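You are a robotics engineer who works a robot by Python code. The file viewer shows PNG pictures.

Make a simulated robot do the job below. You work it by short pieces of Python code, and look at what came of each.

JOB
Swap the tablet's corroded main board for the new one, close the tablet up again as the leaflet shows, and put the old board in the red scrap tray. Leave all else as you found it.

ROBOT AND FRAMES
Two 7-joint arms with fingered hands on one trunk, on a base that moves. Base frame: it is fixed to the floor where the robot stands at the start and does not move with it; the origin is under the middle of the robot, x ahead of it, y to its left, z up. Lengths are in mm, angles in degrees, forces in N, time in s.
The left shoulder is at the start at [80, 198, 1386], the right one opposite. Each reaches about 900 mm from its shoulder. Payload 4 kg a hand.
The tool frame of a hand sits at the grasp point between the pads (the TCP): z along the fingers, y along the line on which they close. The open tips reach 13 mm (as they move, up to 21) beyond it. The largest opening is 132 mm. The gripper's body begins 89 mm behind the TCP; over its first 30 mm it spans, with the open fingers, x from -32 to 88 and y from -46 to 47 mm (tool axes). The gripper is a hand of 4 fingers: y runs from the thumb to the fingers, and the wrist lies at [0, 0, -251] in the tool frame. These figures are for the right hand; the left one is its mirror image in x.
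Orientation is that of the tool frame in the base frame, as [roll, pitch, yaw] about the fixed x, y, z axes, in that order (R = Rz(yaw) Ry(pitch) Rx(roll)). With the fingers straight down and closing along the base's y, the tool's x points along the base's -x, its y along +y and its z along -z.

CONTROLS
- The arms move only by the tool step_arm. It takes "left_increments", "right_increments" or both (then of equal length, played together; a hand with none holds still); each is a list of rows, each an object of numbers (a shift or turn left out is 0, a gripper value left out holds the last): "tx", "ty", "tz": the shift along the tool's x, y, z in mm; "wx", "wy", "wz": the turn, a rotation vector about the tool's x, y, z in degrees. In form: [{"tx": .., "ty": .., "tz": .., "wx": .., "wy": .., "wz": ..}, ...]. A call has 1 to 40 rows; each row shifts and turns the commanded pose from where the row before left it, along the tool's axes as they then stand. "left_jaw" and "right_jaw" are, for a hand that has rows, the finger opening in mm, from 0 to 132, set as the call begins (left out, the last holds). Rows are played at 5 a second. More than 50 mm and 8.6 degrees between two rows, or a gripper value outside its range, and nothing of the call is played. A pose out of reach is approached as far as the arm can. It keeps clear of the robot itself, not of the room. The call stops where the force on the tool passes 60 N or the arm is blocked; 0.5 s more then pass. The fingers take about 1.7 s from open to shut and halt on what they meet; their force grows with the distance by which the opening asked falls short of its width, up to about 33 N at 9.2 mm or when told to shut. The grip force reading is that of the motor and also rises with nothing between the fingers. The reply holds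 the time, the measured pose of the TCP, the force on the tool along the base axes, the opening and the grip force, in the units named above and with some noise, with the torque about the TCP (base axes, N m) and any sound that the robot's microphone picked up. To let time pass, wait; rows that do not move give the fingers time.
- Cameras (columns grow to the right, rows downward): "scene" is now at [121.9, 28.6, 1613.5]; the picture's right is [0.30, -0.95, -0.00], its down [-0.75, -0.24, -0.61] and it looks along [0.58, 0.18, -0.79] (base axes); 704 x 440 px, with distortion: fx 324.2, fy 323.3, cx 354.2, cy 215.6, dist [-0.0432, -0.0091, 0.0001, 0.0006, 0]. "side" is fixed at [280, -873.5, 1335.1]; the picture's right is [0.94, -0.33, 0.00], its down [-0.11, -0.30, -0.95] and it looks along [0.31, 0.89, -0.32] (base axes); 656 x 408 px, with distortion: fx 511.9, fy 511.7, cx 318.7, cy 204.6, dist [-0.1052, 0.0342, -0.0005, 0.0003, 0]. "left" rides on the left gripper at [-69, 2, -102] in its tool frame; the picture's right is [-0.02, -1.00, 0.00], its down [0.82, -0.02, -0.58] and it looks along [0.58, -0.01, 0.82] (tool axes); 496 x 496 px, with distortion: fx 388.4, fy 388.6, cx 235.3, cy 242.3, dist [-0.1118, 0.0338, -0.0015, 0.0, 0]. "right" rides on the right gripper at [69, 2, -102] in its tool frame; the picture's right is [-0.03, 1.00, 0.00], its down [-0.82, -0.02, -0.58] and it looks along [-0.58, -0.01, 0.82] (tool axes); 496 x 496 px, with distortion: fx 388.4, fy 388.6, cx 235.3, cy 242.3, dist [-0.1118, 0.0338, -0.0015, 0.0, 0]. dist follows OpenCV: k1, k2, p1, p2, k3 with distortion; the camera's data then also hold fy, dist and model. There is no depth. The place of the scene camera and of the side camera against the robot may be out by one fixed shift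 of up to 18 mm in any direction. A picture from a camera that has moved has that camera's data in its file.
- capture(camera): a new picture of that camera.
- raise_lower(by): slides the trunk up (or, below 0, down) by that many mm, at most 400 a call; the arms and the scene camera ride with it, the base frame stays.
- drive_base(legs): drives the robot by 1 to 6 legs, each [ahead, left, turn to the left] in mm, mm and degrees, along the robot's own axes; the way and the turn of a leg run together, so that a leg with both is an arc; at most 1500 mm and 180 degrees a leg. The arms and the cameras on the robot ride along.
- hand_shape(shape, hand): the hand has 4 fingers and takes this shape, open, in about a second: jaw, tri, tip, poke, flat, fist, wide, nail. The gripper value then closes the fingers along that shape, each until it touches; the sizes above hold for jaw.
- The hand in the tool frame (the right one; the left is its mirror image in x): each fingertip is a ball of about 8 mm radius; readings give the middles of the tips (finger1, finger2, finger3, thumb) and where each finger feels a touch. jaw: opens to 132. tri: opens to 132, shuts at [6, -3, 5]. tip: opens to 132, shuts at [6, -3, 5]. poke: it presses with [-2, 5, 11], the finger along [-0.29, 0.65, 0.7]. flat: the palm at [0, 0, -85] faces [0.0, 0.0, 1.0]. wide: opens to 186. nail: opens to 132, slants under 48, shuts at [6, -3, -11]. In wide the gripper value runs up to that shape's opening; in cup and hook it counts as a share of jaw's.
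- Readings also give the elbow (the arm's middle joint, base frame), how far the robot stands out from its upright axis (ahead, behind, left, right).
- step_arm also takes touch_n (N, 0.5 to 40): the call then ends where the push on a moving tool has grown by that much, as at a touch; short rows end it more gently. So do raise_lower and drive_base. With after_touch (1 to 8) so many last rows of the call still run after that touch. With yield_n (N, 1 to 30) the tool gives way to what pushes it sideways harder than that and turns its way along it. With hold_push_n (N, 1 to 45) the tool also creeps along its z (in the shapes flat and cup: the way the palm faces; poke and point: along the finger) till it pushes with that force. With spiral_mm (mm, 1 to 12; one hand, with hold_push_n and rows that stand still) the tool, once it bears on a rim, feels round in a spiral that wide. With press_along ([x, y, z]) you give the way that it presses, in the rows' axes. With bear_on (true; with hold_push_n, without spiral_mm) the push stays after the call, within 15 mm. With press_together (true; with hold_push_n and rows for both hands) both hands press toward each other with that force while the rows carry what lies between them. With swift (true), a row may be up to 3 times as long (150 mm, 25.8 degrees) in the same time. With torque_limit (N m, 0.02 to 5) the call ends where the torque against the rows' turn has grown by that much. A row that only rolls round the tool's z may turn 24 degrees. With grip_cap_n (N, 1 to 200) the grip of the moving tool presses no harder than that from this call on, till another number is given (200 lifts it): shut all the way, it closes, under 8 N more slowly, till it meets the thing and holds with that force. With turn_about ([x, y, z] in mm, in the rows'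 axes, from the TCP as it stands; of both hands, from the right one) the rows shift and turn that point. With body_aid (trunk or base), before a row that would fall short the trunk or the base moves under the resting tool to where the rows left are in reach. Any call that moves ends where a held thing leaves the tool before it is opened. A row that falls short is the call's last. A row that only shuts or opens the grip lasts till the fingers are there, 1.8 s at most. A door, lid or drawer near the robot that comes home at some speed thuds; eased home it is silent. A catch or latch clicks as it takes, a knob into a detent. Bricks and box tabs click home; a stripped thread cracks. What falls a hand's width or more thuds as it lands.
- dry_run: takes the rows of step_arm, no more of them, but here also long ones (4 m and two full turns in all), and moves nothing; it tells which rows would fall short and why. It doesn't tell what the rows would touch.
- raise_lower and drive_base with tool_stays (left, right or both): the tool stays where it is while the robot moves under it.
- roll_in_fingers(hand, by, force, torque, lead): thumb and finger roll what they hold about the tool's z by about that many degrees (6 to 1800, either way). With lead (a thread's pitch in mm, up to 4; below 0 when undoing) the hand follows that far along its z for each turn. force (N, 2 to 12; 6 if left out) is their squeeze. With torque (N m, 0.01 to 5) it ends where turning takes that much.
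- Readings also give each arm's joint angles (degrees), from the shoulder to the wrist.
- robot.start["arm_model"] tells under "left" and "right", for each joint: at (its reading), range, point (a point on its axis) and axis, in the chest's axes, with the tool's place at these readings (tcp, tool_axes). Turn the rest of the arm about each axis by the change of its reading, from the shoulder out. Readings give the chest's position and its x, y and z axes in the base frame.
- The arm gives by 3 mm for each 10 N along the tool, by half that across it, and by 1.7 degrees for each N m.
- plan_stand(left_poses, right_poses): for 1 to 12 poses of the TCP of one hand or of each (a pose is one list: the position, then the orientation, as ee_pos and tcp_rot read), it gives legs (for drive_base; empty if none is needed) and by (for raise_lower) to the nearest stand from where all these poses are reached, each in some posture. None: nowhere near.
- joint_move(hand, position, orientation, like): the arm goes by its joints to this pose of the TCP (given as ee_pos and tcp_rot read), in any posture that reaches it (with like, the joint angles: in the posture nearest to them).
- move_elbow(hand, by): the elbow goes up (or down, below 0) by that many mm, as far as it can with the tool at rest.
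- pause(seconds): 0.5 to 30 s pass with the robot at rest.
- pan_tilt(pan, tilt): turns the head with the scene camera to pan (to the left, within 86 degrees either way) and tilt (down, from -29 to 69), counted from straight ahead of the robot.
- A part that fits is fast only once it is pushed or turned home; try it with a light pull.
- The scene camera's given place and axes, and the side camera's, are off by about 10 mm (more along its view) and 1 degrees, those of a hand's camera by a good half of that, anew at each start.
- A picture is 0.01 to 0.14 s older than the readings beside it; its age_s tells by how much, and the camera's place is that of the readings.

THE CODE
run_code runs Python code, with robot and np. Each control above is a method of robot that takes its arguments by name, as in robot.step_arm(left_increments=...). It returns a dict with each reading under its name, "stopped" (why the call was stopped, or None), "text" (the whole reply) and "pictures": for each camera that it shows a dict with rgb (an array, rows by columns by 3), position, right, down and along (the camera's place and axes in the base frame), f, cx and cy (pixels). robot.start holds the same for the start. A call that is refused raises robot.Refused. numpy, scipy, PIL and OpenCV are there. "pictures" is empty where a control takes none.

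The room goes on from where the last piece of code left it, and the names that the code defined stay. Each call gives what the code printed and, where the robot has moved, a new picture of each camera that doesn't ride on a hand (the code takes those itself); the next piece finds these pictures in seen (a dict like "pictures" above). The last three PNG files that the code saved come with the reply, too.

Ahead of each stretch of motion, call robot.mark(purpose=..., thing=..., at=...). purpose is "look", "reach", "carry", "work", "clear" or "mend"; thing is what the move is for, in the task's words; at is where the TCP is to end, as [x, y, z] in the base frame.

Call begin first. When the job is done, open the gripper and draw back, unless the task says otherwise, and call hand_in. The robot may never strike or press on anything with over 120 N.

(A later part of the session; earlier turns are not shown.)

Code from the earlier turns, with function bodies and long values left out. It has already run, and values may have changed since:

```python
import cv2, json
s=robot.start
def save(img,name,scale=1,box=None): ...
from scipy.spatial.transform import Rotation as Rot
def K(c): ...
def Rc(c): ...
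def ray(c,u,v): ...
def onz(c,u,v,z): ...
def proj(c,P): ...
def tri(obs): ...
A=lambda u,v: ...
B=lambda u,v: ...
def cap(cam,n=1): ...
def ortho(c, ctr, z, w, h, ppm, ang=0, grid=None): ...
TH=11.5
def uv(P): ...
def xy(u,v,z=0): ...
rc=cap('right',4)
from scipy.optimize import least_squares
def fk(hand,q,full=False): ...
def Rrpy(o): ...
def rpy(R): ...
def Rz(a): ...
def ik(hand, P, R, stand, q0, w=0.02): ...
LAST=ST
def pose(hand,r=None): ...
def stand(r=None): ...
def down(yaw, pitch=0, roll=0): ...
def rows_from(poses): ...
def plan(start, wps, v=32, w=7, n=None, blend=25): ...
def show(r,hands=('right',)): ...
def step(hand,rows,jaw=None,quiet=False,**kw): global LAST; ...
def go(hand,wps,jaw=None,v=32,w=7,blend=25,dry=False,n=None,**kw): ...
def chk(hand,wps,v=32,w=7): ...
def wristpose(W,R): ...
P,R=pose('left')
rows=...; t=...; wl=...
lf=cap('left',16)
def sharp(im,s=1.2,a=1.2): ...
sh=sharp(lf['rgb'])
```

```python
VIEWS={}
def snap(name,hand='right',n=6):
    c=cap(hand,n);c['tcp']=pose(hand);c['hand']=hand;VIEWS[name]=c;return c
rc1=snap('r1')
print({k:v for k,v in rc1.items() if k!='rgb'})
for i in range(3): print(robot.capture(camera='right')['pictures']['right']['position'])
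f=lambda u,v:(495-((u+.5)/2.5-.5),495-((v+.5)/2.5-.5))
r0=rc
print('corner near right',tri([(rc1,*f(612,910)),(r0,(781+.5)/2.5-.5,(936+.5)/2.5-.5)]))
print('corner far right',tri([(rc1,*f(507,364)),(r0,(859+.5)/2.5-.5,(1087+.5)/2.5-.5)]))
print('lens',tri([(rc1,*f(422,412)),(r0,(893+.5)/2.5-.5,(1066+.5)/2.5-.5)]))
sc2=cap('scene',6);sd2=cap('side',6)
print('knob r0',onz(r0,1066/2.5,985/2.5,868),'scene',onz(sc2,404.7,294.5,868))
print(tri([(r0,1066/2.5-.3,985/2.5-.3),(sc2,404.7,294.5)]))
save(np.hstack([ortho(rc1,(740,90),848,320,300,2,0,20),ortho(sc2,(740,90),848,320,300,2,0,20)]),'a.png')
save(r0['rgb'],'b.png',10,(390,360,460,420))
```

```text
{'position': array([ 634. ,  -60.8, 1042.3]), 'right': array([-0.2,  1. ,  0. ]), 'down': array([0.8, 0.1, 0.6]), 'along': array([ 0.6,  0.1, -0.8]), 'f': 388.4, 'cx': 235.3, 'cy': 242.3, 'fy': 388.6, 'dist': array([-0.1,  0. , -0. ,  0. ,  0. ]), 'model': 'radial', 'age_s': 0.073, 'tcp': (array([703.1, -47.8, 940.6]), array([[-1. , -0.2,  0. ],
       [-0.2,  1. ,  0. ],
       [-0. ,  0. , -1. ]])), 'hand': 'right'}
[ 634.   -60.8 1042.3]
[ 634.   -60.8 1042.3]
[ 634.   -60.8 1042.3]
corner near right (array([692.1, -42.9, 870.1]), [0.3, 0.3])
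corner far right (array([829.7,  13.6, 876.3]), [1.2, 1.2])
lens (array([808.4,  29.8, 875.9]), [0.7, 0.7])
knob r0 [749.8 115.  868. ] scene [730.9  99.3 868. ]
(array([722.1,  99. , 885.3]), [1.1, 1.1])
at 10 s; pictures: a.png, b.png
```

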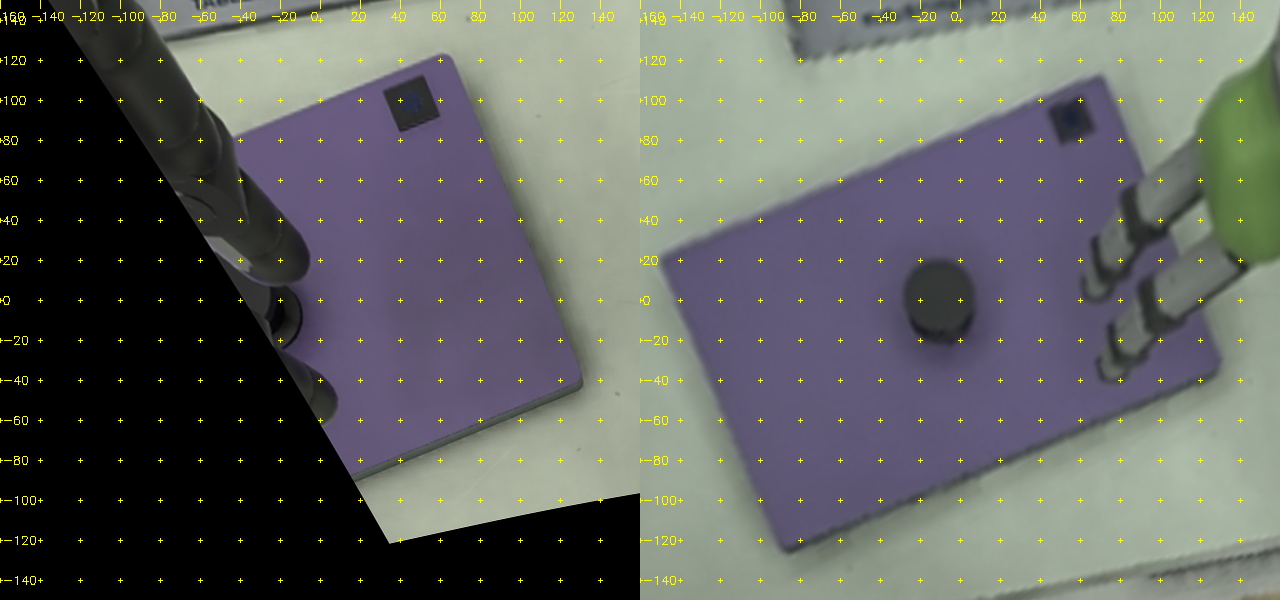

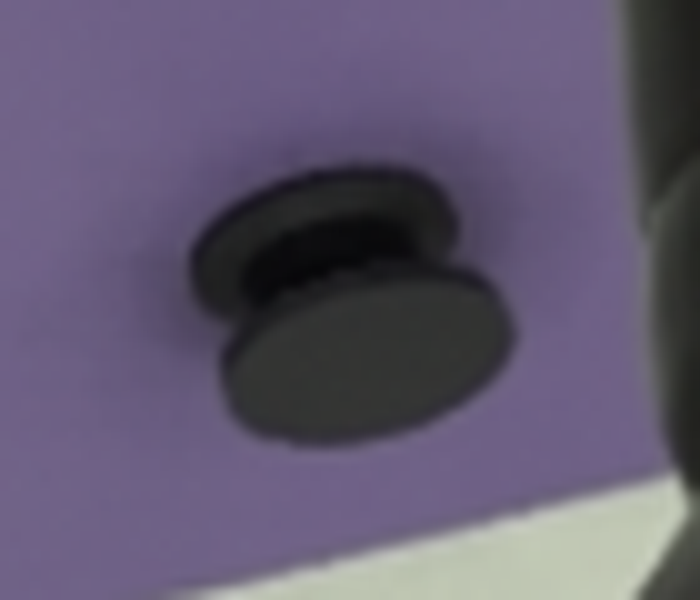

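```python
np.set_printoptions(precision=2,suppress=True)
def drawtips(c,hand,tips,sc=3,r=8):
    P,R=c['tcp'];im=cv2.resize(np.clip((c['rgb']/255.)**.6*255,0,255).astype(np.uint8),None,fx=sc,fy=sc,interpolation=cv2.INTER_CUBIC)
    for t in tips:
        C=P+R@np.array(t);d=C-c['position'];L=np.linalg.norm(d);d/=L
        a=np.cross(d,[0,0,1.]);a/=np.linalg.norm(a);b=np.cross(d,a)
        pts=[C-d*r*r/L+r*np.sqrt(1-r*r/L/L)*(np.cos(x)*a+np.sin(x)*b) for x in np.linspace(0,6.283,40)]
        for p in proj(c,pts): cv2.circle(im,(int(round((p[0]+.5)*sc-.5)),int(round((p[1]+.5)*sc-.5))),1,(255,0,0),-1)
    return im
print(LAST['right_fingertips'],LAST['left_fingertips'])
save(drawtips(rc1,'right',LAST['right_fingertips'])[300:1000],'a.png')
lf=snap('leaf','left')
save(drawtips(lf,'left',LAST['left_fingertips'])[300:1000],'b.png')
for c in (rc1,lf):
    P,R=c['tcp'];print(R.T@(c['position']-P),R.T@Rc(c))
```

```text
[[17.7, 74.9, 4.6], [-17.8, 74.5, 4.6], [-17.4, -74.1, 4.8], [18.6, -74.5, 5.5]] [[-18.0, 73.7, 5.3], [17.8, 73.6, 4.9], [18.4, -74.3, 4.7], [-18.2, -73.8, 4.7]]
[  70.13    0.91 -101.82] [[-0.03 -0.82 -0.58]
 [ 1.   -0.02 -0.01]
 [-0.   -0.58  0.82]]
[ -68.95    2.29 -103.46] [[-0.03  0.82  0.58]
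 [-1.   -0.02 -0.02]
 [-0.   -0.58  0.82]]
at 10 s; pictures: a.png, b.png
```

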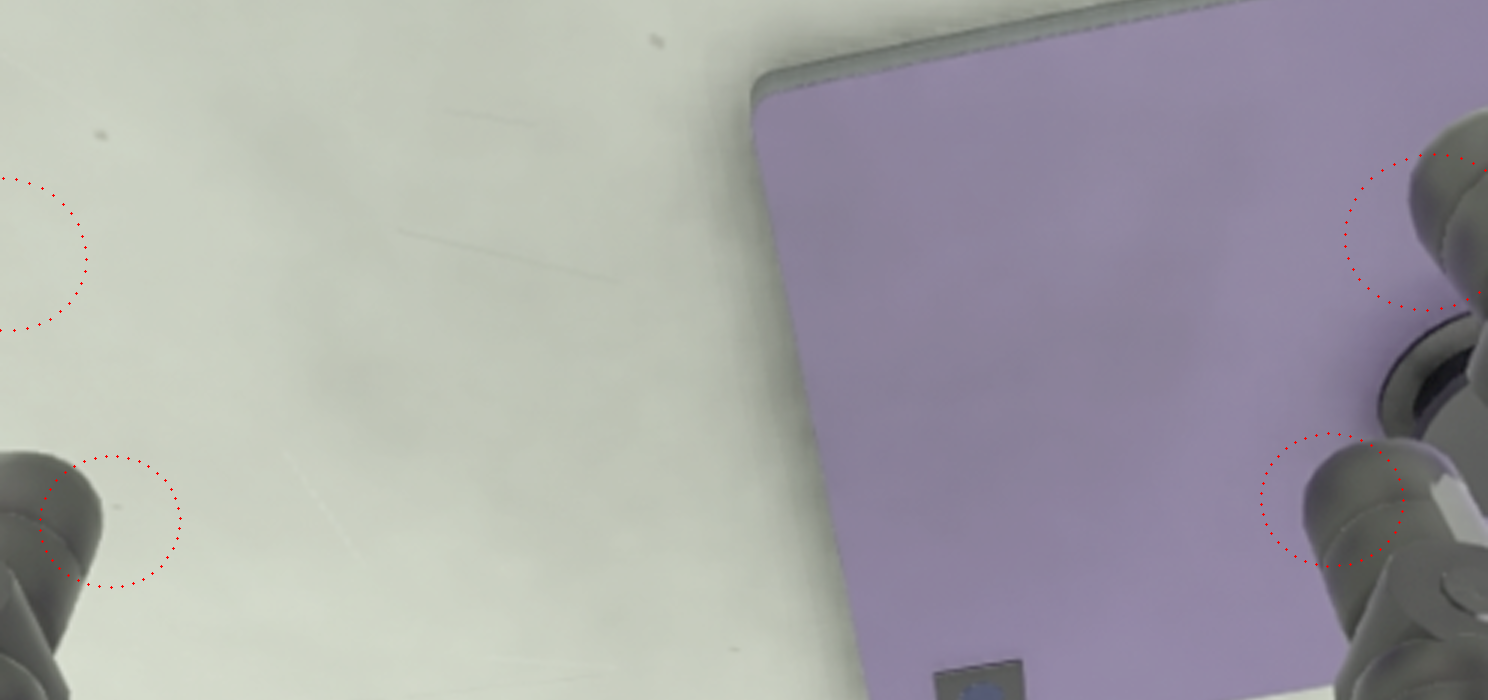

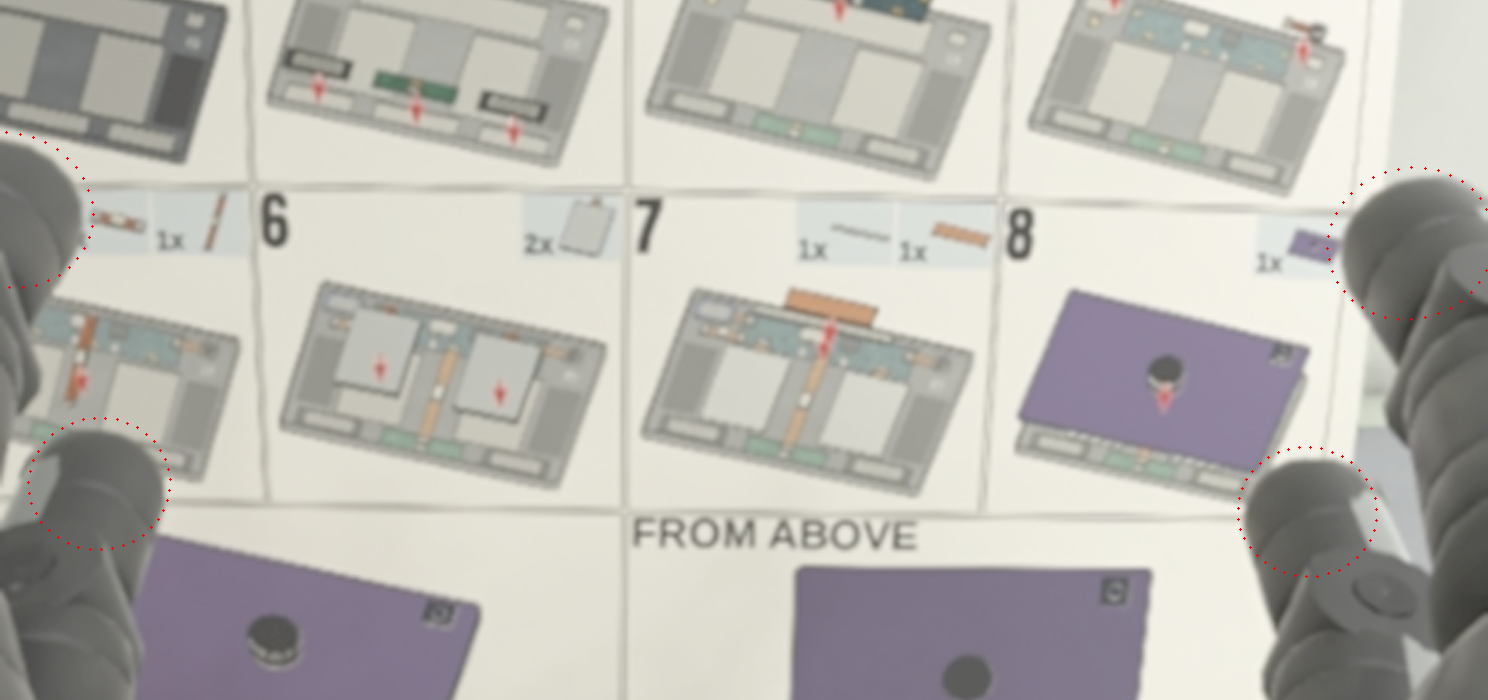

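```python
CAL={'right':np.zeros(6),'left':np.zeros(6)}
def cal(c,x=None):
    x=CAL[c.get('hand','right')] if x is None else x
    R=Rc(c);R2=R@Rot.from_rotvec(np.radians(x[3:])).as_matrix()
    d=dict(c);d['position']=np.array(c['position'])+R@x[:3];d['right'],d['down'],d['along']=R2.T
    return d
r0['hand']='right';r0['tcp']=pose('right',s);VIEWS['r0']=r0
g=lambda u,v:((u+.5)/3-.5,(v+300+.5)/3-.5)
TIPOBS=[('r1',[-18,-74,5],g(33,512)),('r1',[-18,74,5],g(1372,497)),('r1',[18,74,5],g(1495,185))]
h=lambda u,v:((u+.5)/2.5-.5,(v+.5)/2.5-.5)
TR=[[('r1',f(612,910)),('r0',h(781,936))],[('r1',f(507,364)),('r0',h(859,1087))],[('r1',f(422,412)),('r0',h(893,1066))],
[('r1',f(583,172)),('r0',h(837,1163))],[('r1',f(166,185)),('r0',h(1063,1134))],[('r1',f(921,221)),('r0',h(652,1163))],[('r1',f(1109,226)),('r0',h(552,1173))]]
def res(x):
    o=[]
    for n,t,p in TIPOBS:
        c=VIEWS[n];P,R=c['tcp'];o+=list((proj(cal(c,x),P+R@np.array(t))[0]-p)/2.5)
    for tr in TR:
        P,_=tri([(cal(VIEWS[n],x),*p) for n,p in tr])
        for n,p in tr:o+=list((proj(cal(VIEWS[n],x),P)[0]-p)/1.0)
    return np.r_[o,x[:3]/6,x[3:]/.5]
r=least_squares(res,np.zeros(6));print(r.x,r.fun)
CAL['right']=r.x
for tr in TR: print(tri([(cal(VIEWS[n]),*p) for n,p in tr]))
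print('knob',[onz(cal(r0),426.3,395.6,z) for z in (870,880,890)])
```

```text
[ 1.86  2.69 14.18  0.41 -0.02 -0.36] [ 0.2   0.22  0.54 -0.38 -0.6   0.21  0.01  0.   -0.    0.    0.68  0.2
 -0.34 -0.07 -0.24 -0.1   0.12  0.04  0.68  0.15 -0.38 -0.05 -0.61 -0.9
  0.37  0.49 -0.39  0.38  0.16 -0.23 -0.41  0.54  0.14 -0.32  0.31  0.45
  2.36  0.82 -0.04 -0.72]
(array([702.28, -39.73, 855.47]), [0.0, 0.0])
(array([846.14,  19.66, 857.67]), [0.5, 0.5])
(array([822.23,  35.51, 858.73]), [0.2, 0.2])
(array([966.9 ,  26.12, 847.56]), [0.6, 0.6])
(array([920.99, 163.61, 857.2 ]), [0.8, 0.8])
(array([957.66, -95.82, 848.25]), [0.4, 0.4])
(array([ 970.53, -161.83,  848.47]), [0.5, 0.5])
knob [array([735.12, 105.05, 870.  ]), array([719.2 ,  96.56, 880.  ]), array([703.28,  88.07, 890.  ])]
at 10 s; pictures: none, as the robot has not moved
```

```python
robot.mark(purpose='reach',thing='back cover',at=[730,102,868])
go('right',[([730,102,912],down(22.3))],jaw=70)
c=snap('r2');print(LAST['right_fingertips'])
save(drawtips(cal(c),'right',LAST['right_fingertips'],2.6)[::-1,::-1],'a.png')
```

```text
t 12.1 stopped None
right [727.7, 100.4, 911.8] [179.9, 0.1, -157.6] F [-0.3, 0.1, 0.3] T [-0.04, 0.0, 0.02] w 69.3 gf 0.1 q [-31.8, -19.9, 80.7, 53.6, 117.0, 151.5, 47.9]
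  > right joints allow a turn about the tool's z of: [130.0, -230.0]
[[17.5, 42.6, 5.4], [-18.0, 43.2, 4.6], [-18.6, -43.6, 5.1], [17.6, -44.2, 5.2]]
at 12 s; pictures: scene, side, a.png
```

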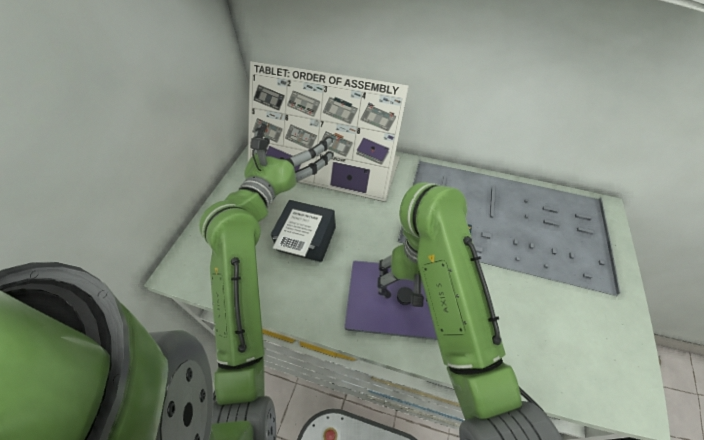

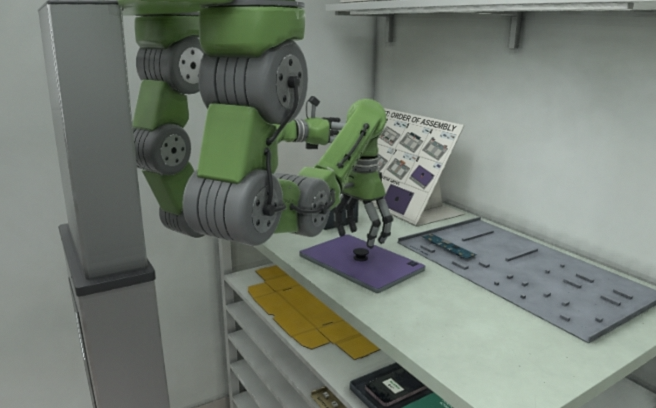

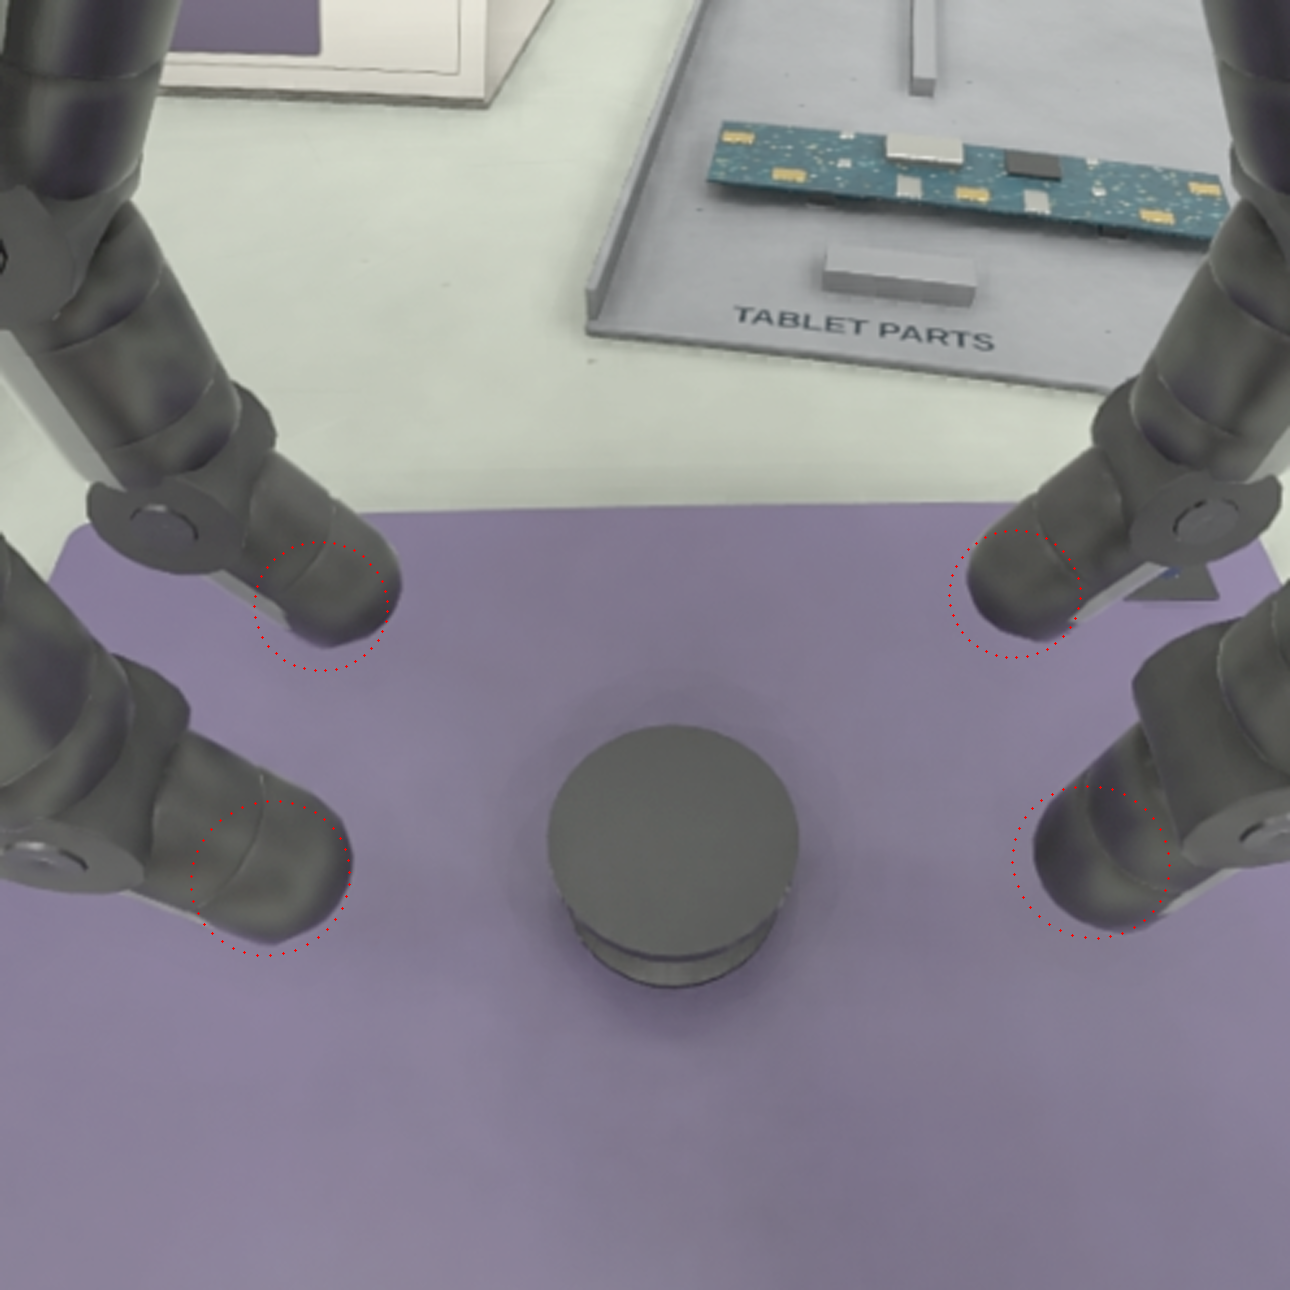

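```python
def gray(im): return cv2.cvtColor(im,cv2.COLOR_RGB2GRAY).astype(np.float32)
def match(ca,pa,z,cb,size=14,search=7,ppm=4):
    P=onz(ca,pa[0],pa[1],z)
    pb=proj(cb,P)[0]
    if not(8<pb[0]<488 and 8<pb[1]<488) or (P-cb['position'])@cb['along']<30: return None
    T=gray(ortho(ca,P,z,size,size,ppm));S=gray(ortho(cb,P,z,size+2*search,size+2*search,ppm))
    T=cv2.GaussianBlur(T,(0,0),1.2);S=cv2.GaussianBlur(S,(0,0),1.2)
    m=cv2.matchTemplate(S,T,cv2.TM_CCOEFF_NORMED);j,i=np.unravel_index(m.argmax(),m.shape)
    if not(0<i<m.shape[1]-1 and 0<j<m.shape[0]-1): return None
    a,b=m[j,i-1]-2*m[j,i]+m[j,i+1],m[j-1,i]-2*m[j,i]+m[j+1,i]
    if a>=0 or b>=0: return None
    di=i+(m[j,i-1]-m[j,i+1])/2/a-search*ppm;dj=j+(m[j-1,i]-m[j+1,i])/2/b-search*ppm
    Q=P+np.array([-dj/ppm,-di/ppm,0]);return proj(cb,Q)[0],m[j,i]
VX={}
def V(n):
    c=VIEWS[n];d=cal(c)
    if n in VX:
        x=VX[n];R2=Rot.from_rotvec(np.radians(x[3:])).as_matrix()@Rc(d);d['position']=d['position']+x[:3];d['right'],d['down'],d['along']=R2.T
    return d
F=lambda u,v,sc=2.6:(495-((u+.5)/sc-.5),495-((v+.5)/sc-.5))
TR2=[]
for (u,v,z) in [(738,137,851),(789,175,851),(972,193,851),(1157,216,851),(1205,189,851),(908,186,851),(1037,201,851),(1033,163,852),(925,148,853),(750,316,843),(800,322,843),(890,331,843),(975,342,843),(591,360,841),(924,85,848),(830,265,848),(972,283,848),(1107,331,843),(699,210,843)]:
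    p=F(u,v);tr=[('r2',p)]
    for n in ('r1','r0'):
        m=match(V('r2'),p,z,V(n),size=18,search=9)
        if m and m[1]>.75: tr.append((n,tuple(m[0])))
    if len(tr)>1: TR2.append(tr);print(u,v,[t[0] for t in tr],*tri([(V(n),*p) for n,p in tr]))
print(onz(V('r2'),*F(673,837),874),tri([(V('r2'),*F(673,838)),(V('r0'),426.3,395.6)]))
```

```text
738 137 ['r2', 'r1', 'r0'] [948.37 165.69 858.03] [0.3, 0.5, 0.6]
789 175 ['r2', 'r1', 'r0'] [932.9  145.27 858.1 ] [0.3, 0.4, 0.3]
972 193 ['r2', 'r1', 'r0'] [944.12  95.6  858.03] [0.2, 0.4, 0.2]
1157 216 ['r2', 'r1', 'r0'] [955.23  45.4  857.57] [0.3, 0.6, 0.5]
1205 189 ['r2', 'r1', 'r0'] [977.38  33.01 857.24] [0.3, 0.7, 0.6]
908 186 ['r2', 'r1', 'r0'] [940.1  112.85 858.19] [0.2, 0.5, 0.3]
1037 201 ['r2', 'r1', 'r0'] [947.81  77.94 857.96] [0.2, 0.4, 0.3]
1033 163 ['r2', 'r1', 'r0'] [968.03  82.1  858.16] [0.3, 0.4, 0.2]
925 148 ['r2', 'r1', 'r0'] [958.72 112.48 860.66] [0.1, 0.7, 0.6]
750 316 ['r2', 'r1', 'r0'] [877.43 137.71 850.18] [0.3, 0.3, 0.1]
800 322 ['r2', 'r1', 'r0'] [879.97 125.37 850.01] [0.3, 0.3, 0.0]
890 331 ['r2', 'r1', 'r0'] [884.99 103.67 850.  ] [0.3, 0.2, 0.2]
975 342 ['r2', 'r1', 'r0'] [889.12  82.92 849.86] [0.3, 0.3, 0.0]
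591 360 ['r2', 'r0'] [848.36 168.   849.58] [0.1, 0.1]
924 85 ['r2', 'r1', 'r0'] [1020.05  123.75  851.17] [0.3, 0.9, 1.0]
830 265 ['r2', 'r1', 'r0'] [903.66 123.88 852.64] [0.6, 0.6, 1.0]
972 283 ['r2', 'r1', 'r0'] [909.4   87.86 853.27] [0.3, 0.6, 0.7]
1107 331 ['r2', 'r1'] [907.35  52.1  849.77] [0.4, 0.4]
699 210 ['r2', 'r1', 'r0'] [917.49 165.82 851.54] [0.2, 0.7, 0.7]
[729.21 100.81 874.  ] (array([728.73, 101.12, 874.19]), [0.5, 0.5])
at 12 s; pictures: none, as the robot has not moved
```

```python
def fproj(c,P):
    q=(np.atleast_2d(P)-c['position'])@np.array([c['right'],c['down'],c['along']]).T
    x=q[:,0]/q[:,2];y=q[:,1]/q[:,2];r2=x*x+y*y;k1,k2,p1,p2,k3=c['dist'];f=1+k1*r2+k2*r2*r2
    return np.c_[(x*f+2*p1*x*y+p2*(r2+2*x*x))*c['f']+c['cx'],(y*f+p1*(r2+2*y*y)+2*p2*x*y)*c['fy']+c['cy']]
def BA(tracks,hand='right',tips=(),sp=.4,sr=.12,spx=.4,fitcal=True,stip=3.,extra=None):
    names=sorted({n for tr in tracks for n,_ in tr});nv=len(names)
    X0=np.array([tri([(V(n),*p) for n,p in tr])[0] for tr in tracks])
    by={n:(np.array([i for i,tr in enumerate(tracks) for m,p in tr if m==n]),np.array([p for tr in tracks for m,p in tr if m==n])) for n in names}
    c0=CAL[hand].copy()
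    def cam(n,xc,xv):
        d=cal(VIEWS[n],xc if VIEWS[n]['hand']==hand else None);R2=Rot.from_rotvec(np.radians(xv[3:])).as_matrix()@np.array([d['right'],d['down'],d['along']]).T
        d['position']=d['position']+xv[:3];d['right'],d['down'],d['along']=R2.T;return d
    def res(x):
        xc=x[:6];xv=x[6:6+6*nv].reshape(-1,6);X=x[6+6*nv:].reshape(-1,3);o=[]
        for k,n in enumerate(names):
            i,p=by[n];e=((fproj(cam(n,xc,xv[k]),X[i])-p)/spx).ravel();o.append(e/np.sqrt(np.sqrt(1+e*e/2)))
        for n,t,p in tips:
            c=VIEWS[n];P,R=c['tcp'];o.append((fproj(cal(c,xc),P+R@np.array(t))[0]-p)/stip)
        o+=[(xv[:,:3]/sp).ravel(),(xv[:,3:]/sr).ravel()]
        o+=[xc[:3]/8,xc[3:]/.7] if fitcal else [(xc-c0)*1e3]
        if extra: o.append(extra(X))
        return np.concatenate(o)
    r=least_squares(res,np.r_[c0,np.zeros(6*nv),X0.ravel()],max_nfev=25)
    xv=r.x[6:6+6*nv].reshape(-1,6)
    cov=np.linalg.inv(r.jac.T@r.jac)
    print('cal',r.x[:6],'+-',np.sqrt(np.diag(cov)[:6]),'rms',np.sqrt(np.mean(r.fun**2)).round(2))
    for n,v in zip(names,xv): print('  ',n,v)
    return r.x[:6],dict(zip(names,xv)),r.x[6+6*nv:].reshape(-1,3)
TIP2=[('r2',[-18,43,5],F(335,585)),('r2',[18,43,5],F(272,865)),('r2',[-18,-43,5],F(1030,578)),('r2',[18,-43,5],F(1113,853))]
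x,vx,X=BA(TR2+TR[:3]);print(X[[0,2,4,9,12,13,17,19,20,21]])
x,vx,X=BA(TR2+TR[:3],tips=TIPOBS+TIP2);print(X[[0,2,4,9,12,13,17,19,20,21]])
CAL['right']=x;VX.update(vx)
print(tri([(V('r2'),*F(673,838)),(V('r0'),426.3,395.6)]))
save(ortho(V('r2'),(729,101),874,70,70,10,22.3,10),'a.png')
save(ortho(V('r1'),(729,101),857,300,220,4,22.3,20),'b.png')
```

```text
cal [ 0.55  4.99  3.58  0.21 -0.18 -0.3 ] +- [5.84 6.63 7.32 0.3  0.3  0.34] rms 0.36
   r0 [ 0.02  0.03 -0.05 -0.03  0.08  0.01]
   r1 [-0.02 -0.13  0.08 -0.01 -0.08 -0.03]
   r2 [-0.01  0.11 -0.03  0.04  0.03  0.03]
[[946.75 162.8  868.5 ]
 [942.13  92.65 868.62]
 [974.58  29.95 868.35]
 [875.3  134.95 860.58]
 [886.69  79.97 860.51]
 [846.42 165.64 859.36]
 [904.86  49.06 860.55]
 [699.34 -42.3  865.63]
 [844.59  16.79 867.5 ]
 [820.63  33.29 868.49]]
cal [ 3.61  1.08 15.82  0.23 -0.13 -0.42] +- [0.65 0.61 0.69 0.26 0.22 0.22] rms 0.5
   r0 [-0.01  0.05 -0.05 -0.02  0.08  0.04]
   r1 [-0.06 -0.07  0.07  0.   -0.08 -0.  ]
   r2 [ 0.07  0.02 -0.03  0.03  0.02 -0.  ]
[[949.3  167.3  856.09]
 [944.82  97.12 856.27]
 [977.2   34.48 856.13]
 [878.05 139.36 848.11]
 [889.49  84.35 848.12]
 [848.91 169.94 847.  ]
 [907.67  53.45 848.22]
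 [702.41 -38.44 853.58]
 [847.42  20.99 855.29]
 [823.44  37.42 856.28]]
(array([728.31, 102.41, 872.2 ]), [0.3, 0.3])
at 12 s; pictures: a.png, b.png
```

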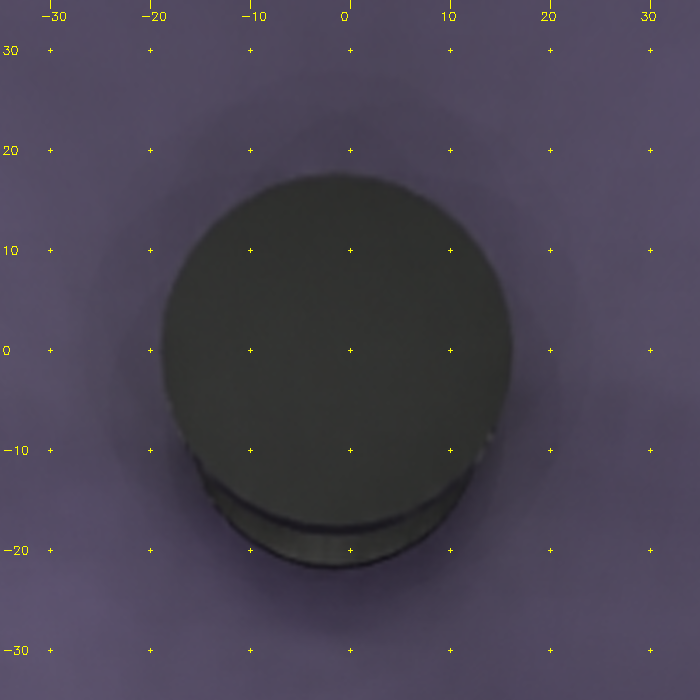

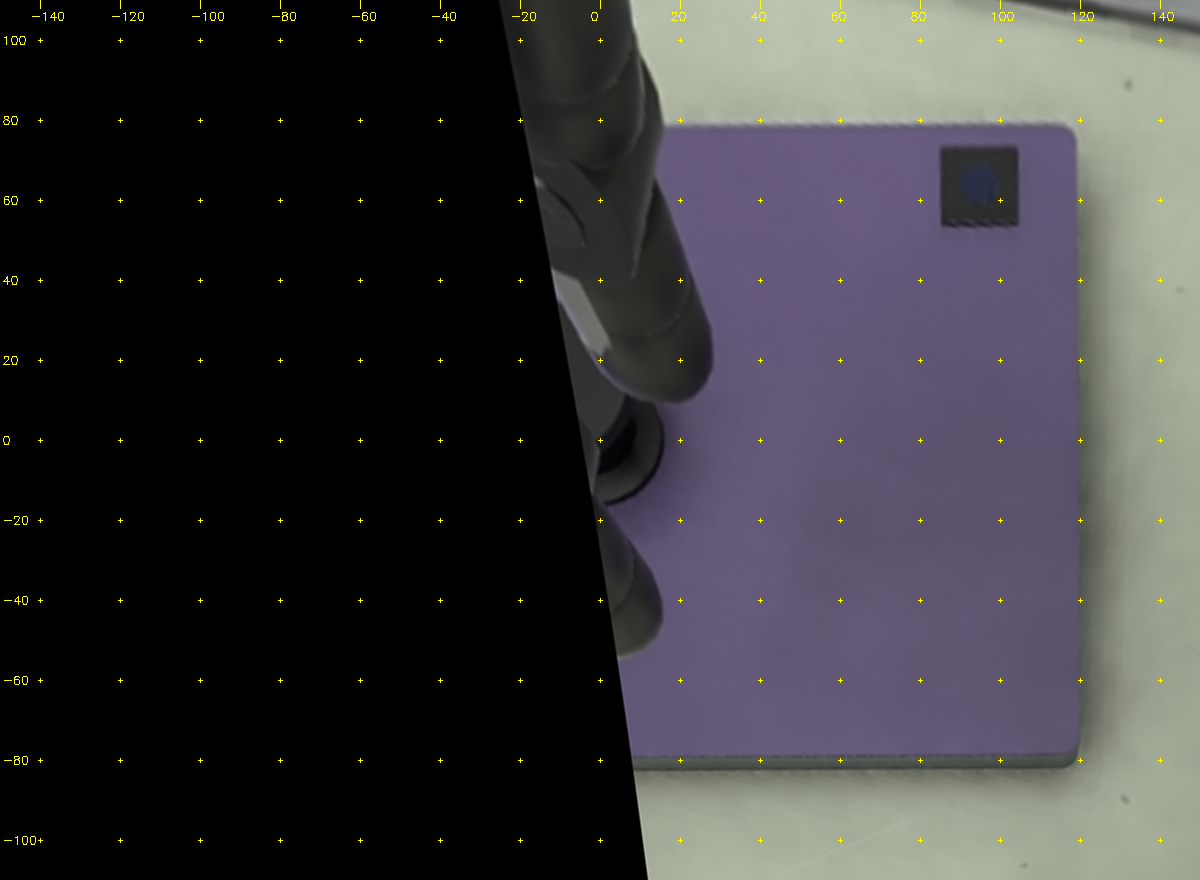

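```python
TY=22.3
go('right',[([728.4,102.2,871],down(TY))],jaw=52,v=12,touch_n=4)
c=snap('r3');print(LAST['right_fingertips'])
save(drawtips(cal(c),'right',LAST['right_fingertips'],2.6)[::-1,::-1],'a.png')
```

```text
t 14.2 stopped None
right [730.2, 103.7, 871.7] [179.9, 0.1, -157.6] F [0.0, 0.2, 0.0] T [0.0, -0.01, -0.02] w 52.0 gf 0.1 q [-31.9, -17.6, 70.4, 58.6, 122.6, 144.6, 53.6]
  > right joints allow a turn about the tool's z of: [130.0, -240.0]
[[17.9, 33.8, 4.7], [-18.7, 33.5, 5.5], [-17.5, -34.3, 4.4], [18.5, -34.3, 4.9]]
at 14 s; pictures: scene, side, a.png
```

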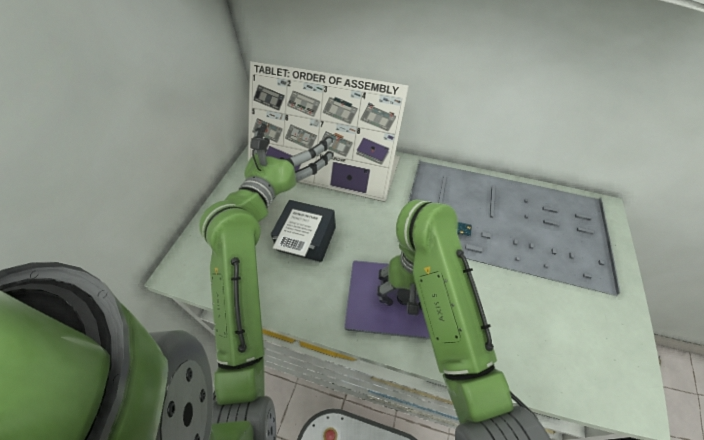

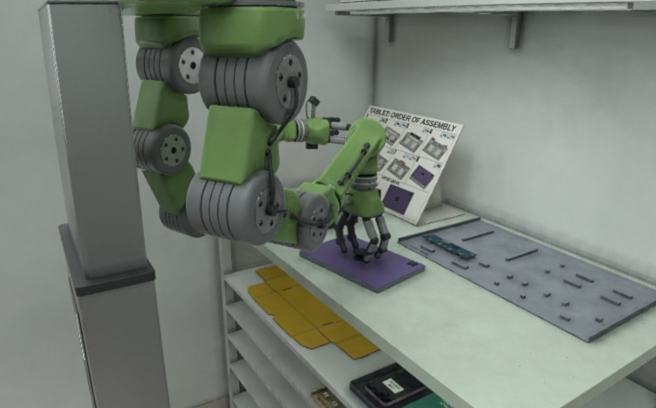

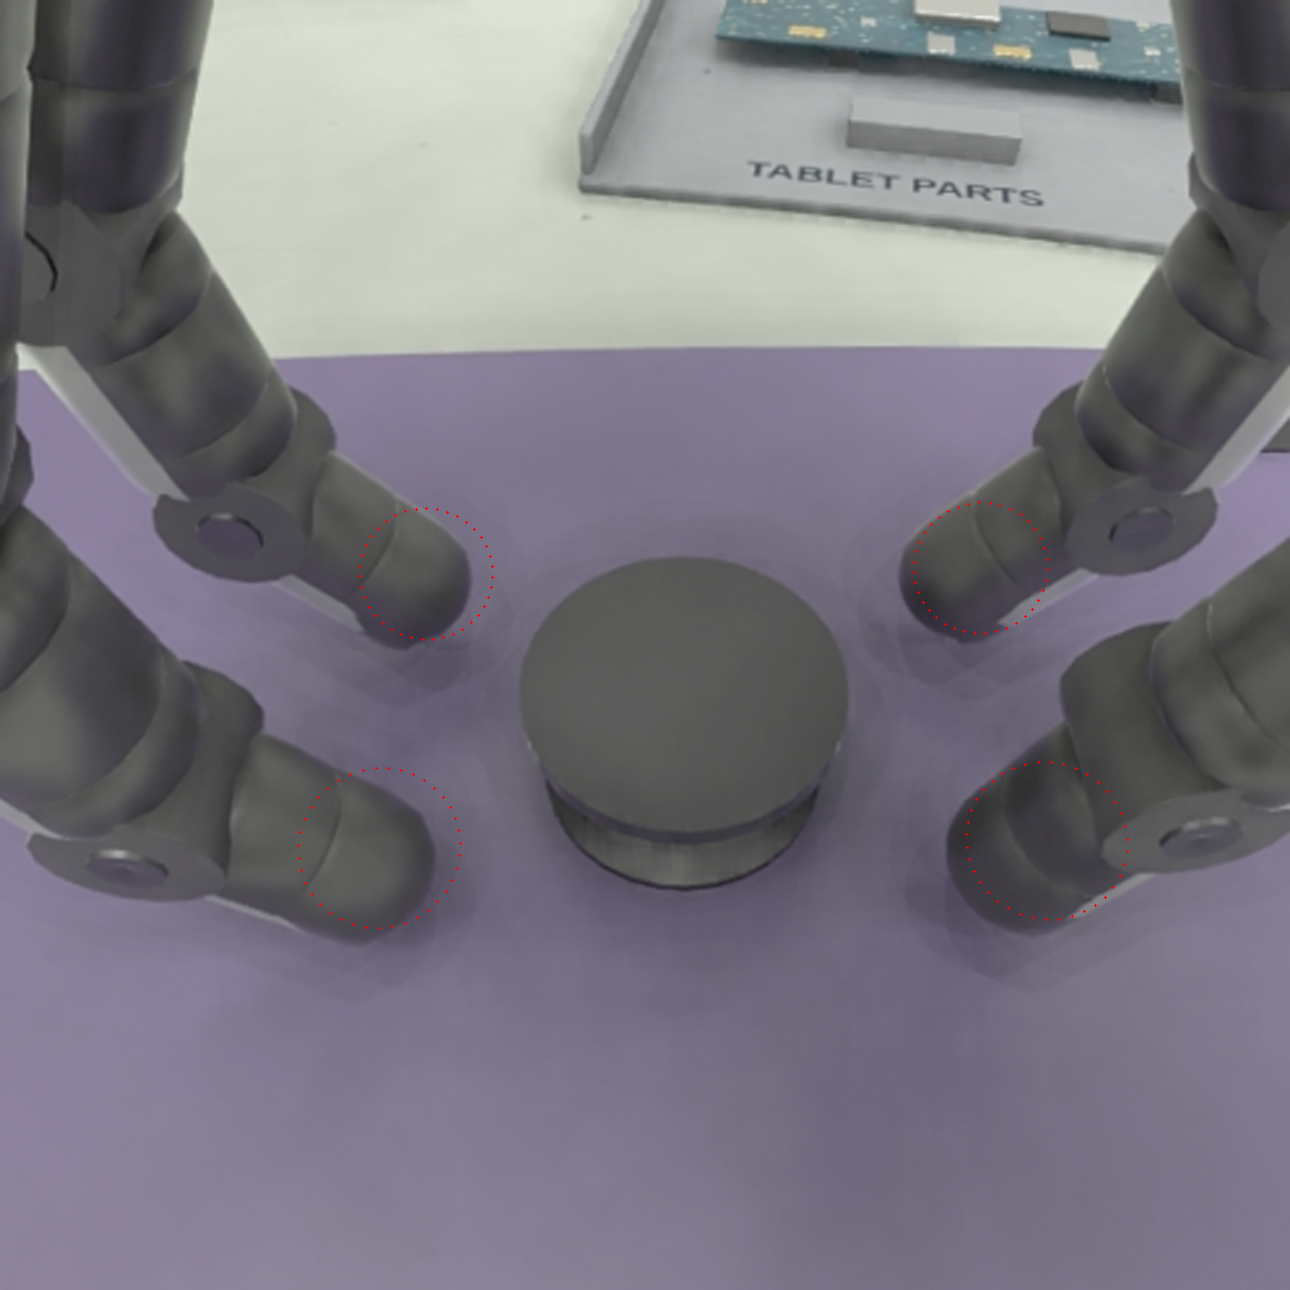

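```python
np.set_printoptions(precision=3,suppress=True)
for n in ('r0','r1','r2','r3'):
    c=VIEWS[n];P,R=c['tcp'];print(n,R.T@(c['position']-P),rpy(R.T@Rc(c)))
RCT=Rot.from_matrix([VIEWS[n]['tcp'][1].T@Rc(VIEWS[n]) for n in ('r0','r1','r2','r3')]).mean().as_matrix();PCT=np.array([69.3,2,-102.3])
def tcp_of(c,RCT=RCT,PCT=PCT):
    R=Rc(c)@RCT.T;return c['position']-R@PCT,R
for n in ('r0','r1','r2','r3'):
    P,R=tcp_of(VIEWS[n]);print(n,P,rpy(R),VIEWS[n]['tcp'][0])
print({k:(v['position'] if isinstance(v,dict) else v) for k,v in LAST['pictures'].items()})
print(robot.capture(camera='right')['pictures']['right']['position'])
print(onz(V('r3'),*F(684,690),872.2),onz(V('r2'),*F(673,838),872.2))
```

```text
r0 [  69.84     2.6   -103.344] [-35.386   0.084  91.511]
r1 [  70.129    0.915 -101.823] [-35.27    0.114  91.438]
r2 [  69.595   -0.372 -103.422] [-35.308   0.005  91.594]
r3 [  71.153    1.888 -101.621] [-35.28    0.039  91.595]
r0 [ 367.492 -126.134 1046.133] [ 179.979    0.275 -179.977] [ 367.9 -126.8 1045. ]
r1 [702.394 -48.831 940.071] [ 179.945    0.06  -168.503] [703.1 -47.8 940.6]
r2 [728.386  97.931 912.914] [ 179.955    0.096 -157.659] [727.7 100.4 911.8]
r3 [728.519 102.768 870.98 ] [ 179.921    0.069 -157.66 ] [730.2 103.7 871.7]
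{}
[663.6  78.1 973.2]
[726.55  104.959 872.2  ] [728.477 102.154 872.2  ]
at 14 s; pictures: none, as the robot has not moved
```

```python
ref=gray(VIEWS['r3']['rgb'])
for i in range(5):
    r=robot.pause(seconds=0.5);c=cap('right',1)
    sh=cv2.phaseCorrelate(ref[395:490,100:280].astype(np.float64),gray(c['rgb'])[395:490,100:280].astype(np.float64))[0]
    print(r['time_s'],r['right_ee_pos'],r['right_tcp_rot'],tcp_of(c)[0],rpy(tcp_of(c)[1]),np.array(sh),r['chest position'],r['right_joint angles'],r['right_ft_force'])
LAST=r
```

```text
14.7 [730.3, 104.0, 871.3] [179.9, 0.1, -157.6] [728.582 103.015 870.632] [ 179.903    0.112 -157.671] [-0.251  0.628] [319.3, 3.5, 1279.0] [-32.0, -17.6, 70.2, 58.7, 122.7, 144.5, 53.8] [-0.3, 0.4, -0.1]
15.2 [730.3, 104.1, 871.4] [179.9, 0.1, -157.6] [728.594 103.136 870.645] [ 179.902    0.122 -157.659] [-0.691  0.602] [319.4, 3.5, 1279.0] [-32.0, -17.6, 70.2, 58.7, 122.7, 144.5, 53.8] [0.0, -0.2, 0.1]
15.7 [730.3, 104.1, 871.3] [179.9, 0.1, -157.6] [728.592 103.129 870.642] [ 179.904    0.12  -157.662] [-0.689  0.643] [319.4, 3.5, 1279.0] [-32.0, -17.6, 70.2, 58.7, 122.7, 144.5, 53.8] [0.7, -0.4, -0.1]
16.2 [730.3, 104.1, 871.4] [179.9, 0.1, -157.6] [728.583 103.128 870.636] [ 179.903    0.115 -157.661] [-0.683  0.641] [319.4, 3.5, 1279.0] [-32.0, -17.6, 70.2, 58.7, 122.7, 144.5, 53.8] [0.0, 0.1, 0.5]
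16.7 [730.3, 104.1, 871.4] [179.9, 0.1, -157.6] [728.592 103.129 870.642] [ 179.904    0.12  -157.662] [-0.675  0.648] [319.4, 3.5, 1279.0] [-32.0, -17.6, 70.2, 58.7, 122.7, 144.5, 53.8] [-0.5, 0.2, 0.7]
at 17 s; pictures: scene, side
```

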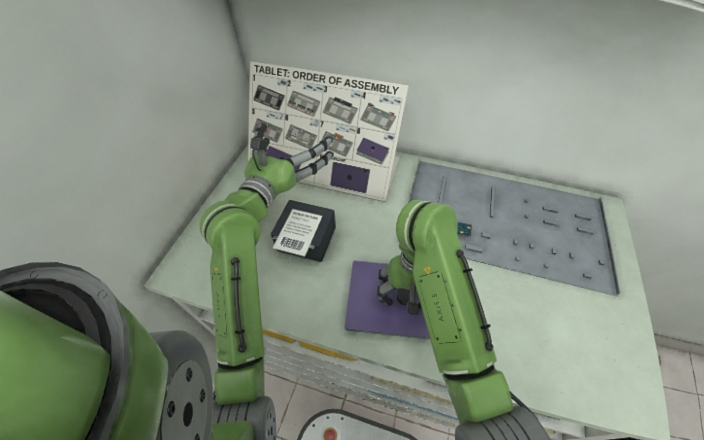

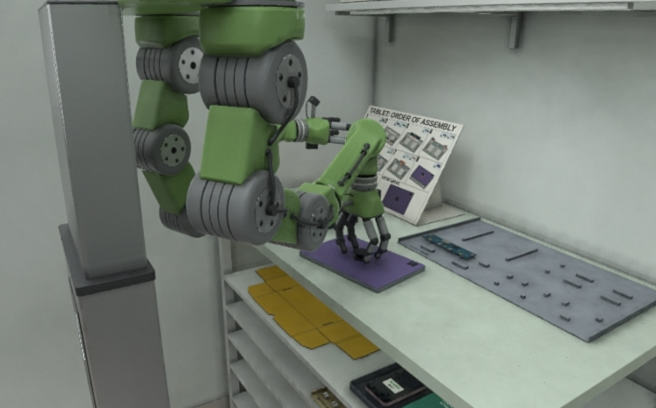

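```python
c=snap('r4')
for tr in TR2:
    P,_=tri([(V(n),*p) for n,p in tr])
    m=match(V('r2'),tr[0][1],P[2],V('r4'),size=18,search=9)
    if m and m[1]>.8: tr.append(('r4',tuple(m[0])))
print([len(t) for t in TR2])
def fitcircle(c,P,z,r0,a0=0,a1=360,dr=2.5):
    im=gray(ortho(c,P,z,2*r0+12,2*r0+12,10));im=cv2.GaussianBlur(im,(0,0),1.5);C=np.array(im.shape[::-1])/2;pts=[]
    from scipy.ndimage import map_coordinates
    for a in np.radians(np.arange(a0,a1,4)):
        rr=np.arange(r0-dr,r0+dr,.05);v=map_coordinates(im,[C[1]-10*rr*np.cos(a),C[0]-10*rr*np.sin(a)],order=1);k=np.abs(np.gradient(v)).argmax();pts.append([rr[k]*np.cos(a),rr[k]*np.sin(a)])
    pts=np.array(pts);r=least_squares(lambda x:np.linalg.norm(pts-x[:2],axis=1)-x[2],[0,0,r0],loss='soft_l1',f_scale=.1)
    return np.array([P[0]+r.x[0],P[1]+r.x[1],z]),r.x[2]
kn=[]
for n,g0 in (('r2',(728.5,102.2)),('r4',(726.6,105))):
    C,r_=fitcircle(V(n),g0,872.2,17.8,TY-110,TY+110);print(n,C,r_);kn.append((n,tuple(proj(V(n),C)[0])))
kn.append(('r0',(426.3,395.6)))
x,vx,X=BA(TR2+TR[:3]+[kn],sp=3,sr=.1,fitcal=False)
for n in vx:
    Pc=tcp_of(VIEWS[n])[0];print(n,'vision-cam',vx[n][:3],'reading-cam',VIEWS[n]['tcp'][0]-Pc)
print(X[-1])
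```

```text
[3, 4, 4, 3, 3, 4, 4, 3, 3, 4, 4, 4, 4, 3, 3, 4, 4, 2, 4]
r2 [729.341 102.58  872.2  ] 17.83568697700494
r4 [727.821 105.489 872.2  ] 17.48355632519685
cal [ 3.609  1.078 15.82   0.23  -0.132 -0.421] +- [0.001 0.001 0.001 0.001 0.001 0.001] rms 0.42
   r0 [-0.687  0.319 -0.904 -0.021  0.039  0.062]
   r1 [-0.237  0.185  0.257 -0.014 -0.037 -0.014]
   r2 [ 0.479  1.515 -0.633  0.003  0.02  -0.025]
   r4 [ 0.446 -2.018  1.282  0.031 -0.013 -0.018]
r0 vision-cam [-0.687  0.319 -0.904] reading-cam [ 0.408 -0.666 -1.133]
r1 vision-cam [-0.237  0.185  0.257] reading-cam [0.706 1.031 0.529]
r2 vision-cam [ 0.479  1.515 -0.633] reading-cam [-0.686  2.469 -1.114]
r4 vision-cam [ 0.446 -2.018  1.282] reading-cam [1.708 0.971 0.758]
[730.453 104.28  870.077]
at 17 s; pictures: none, as the robot has not moved
```

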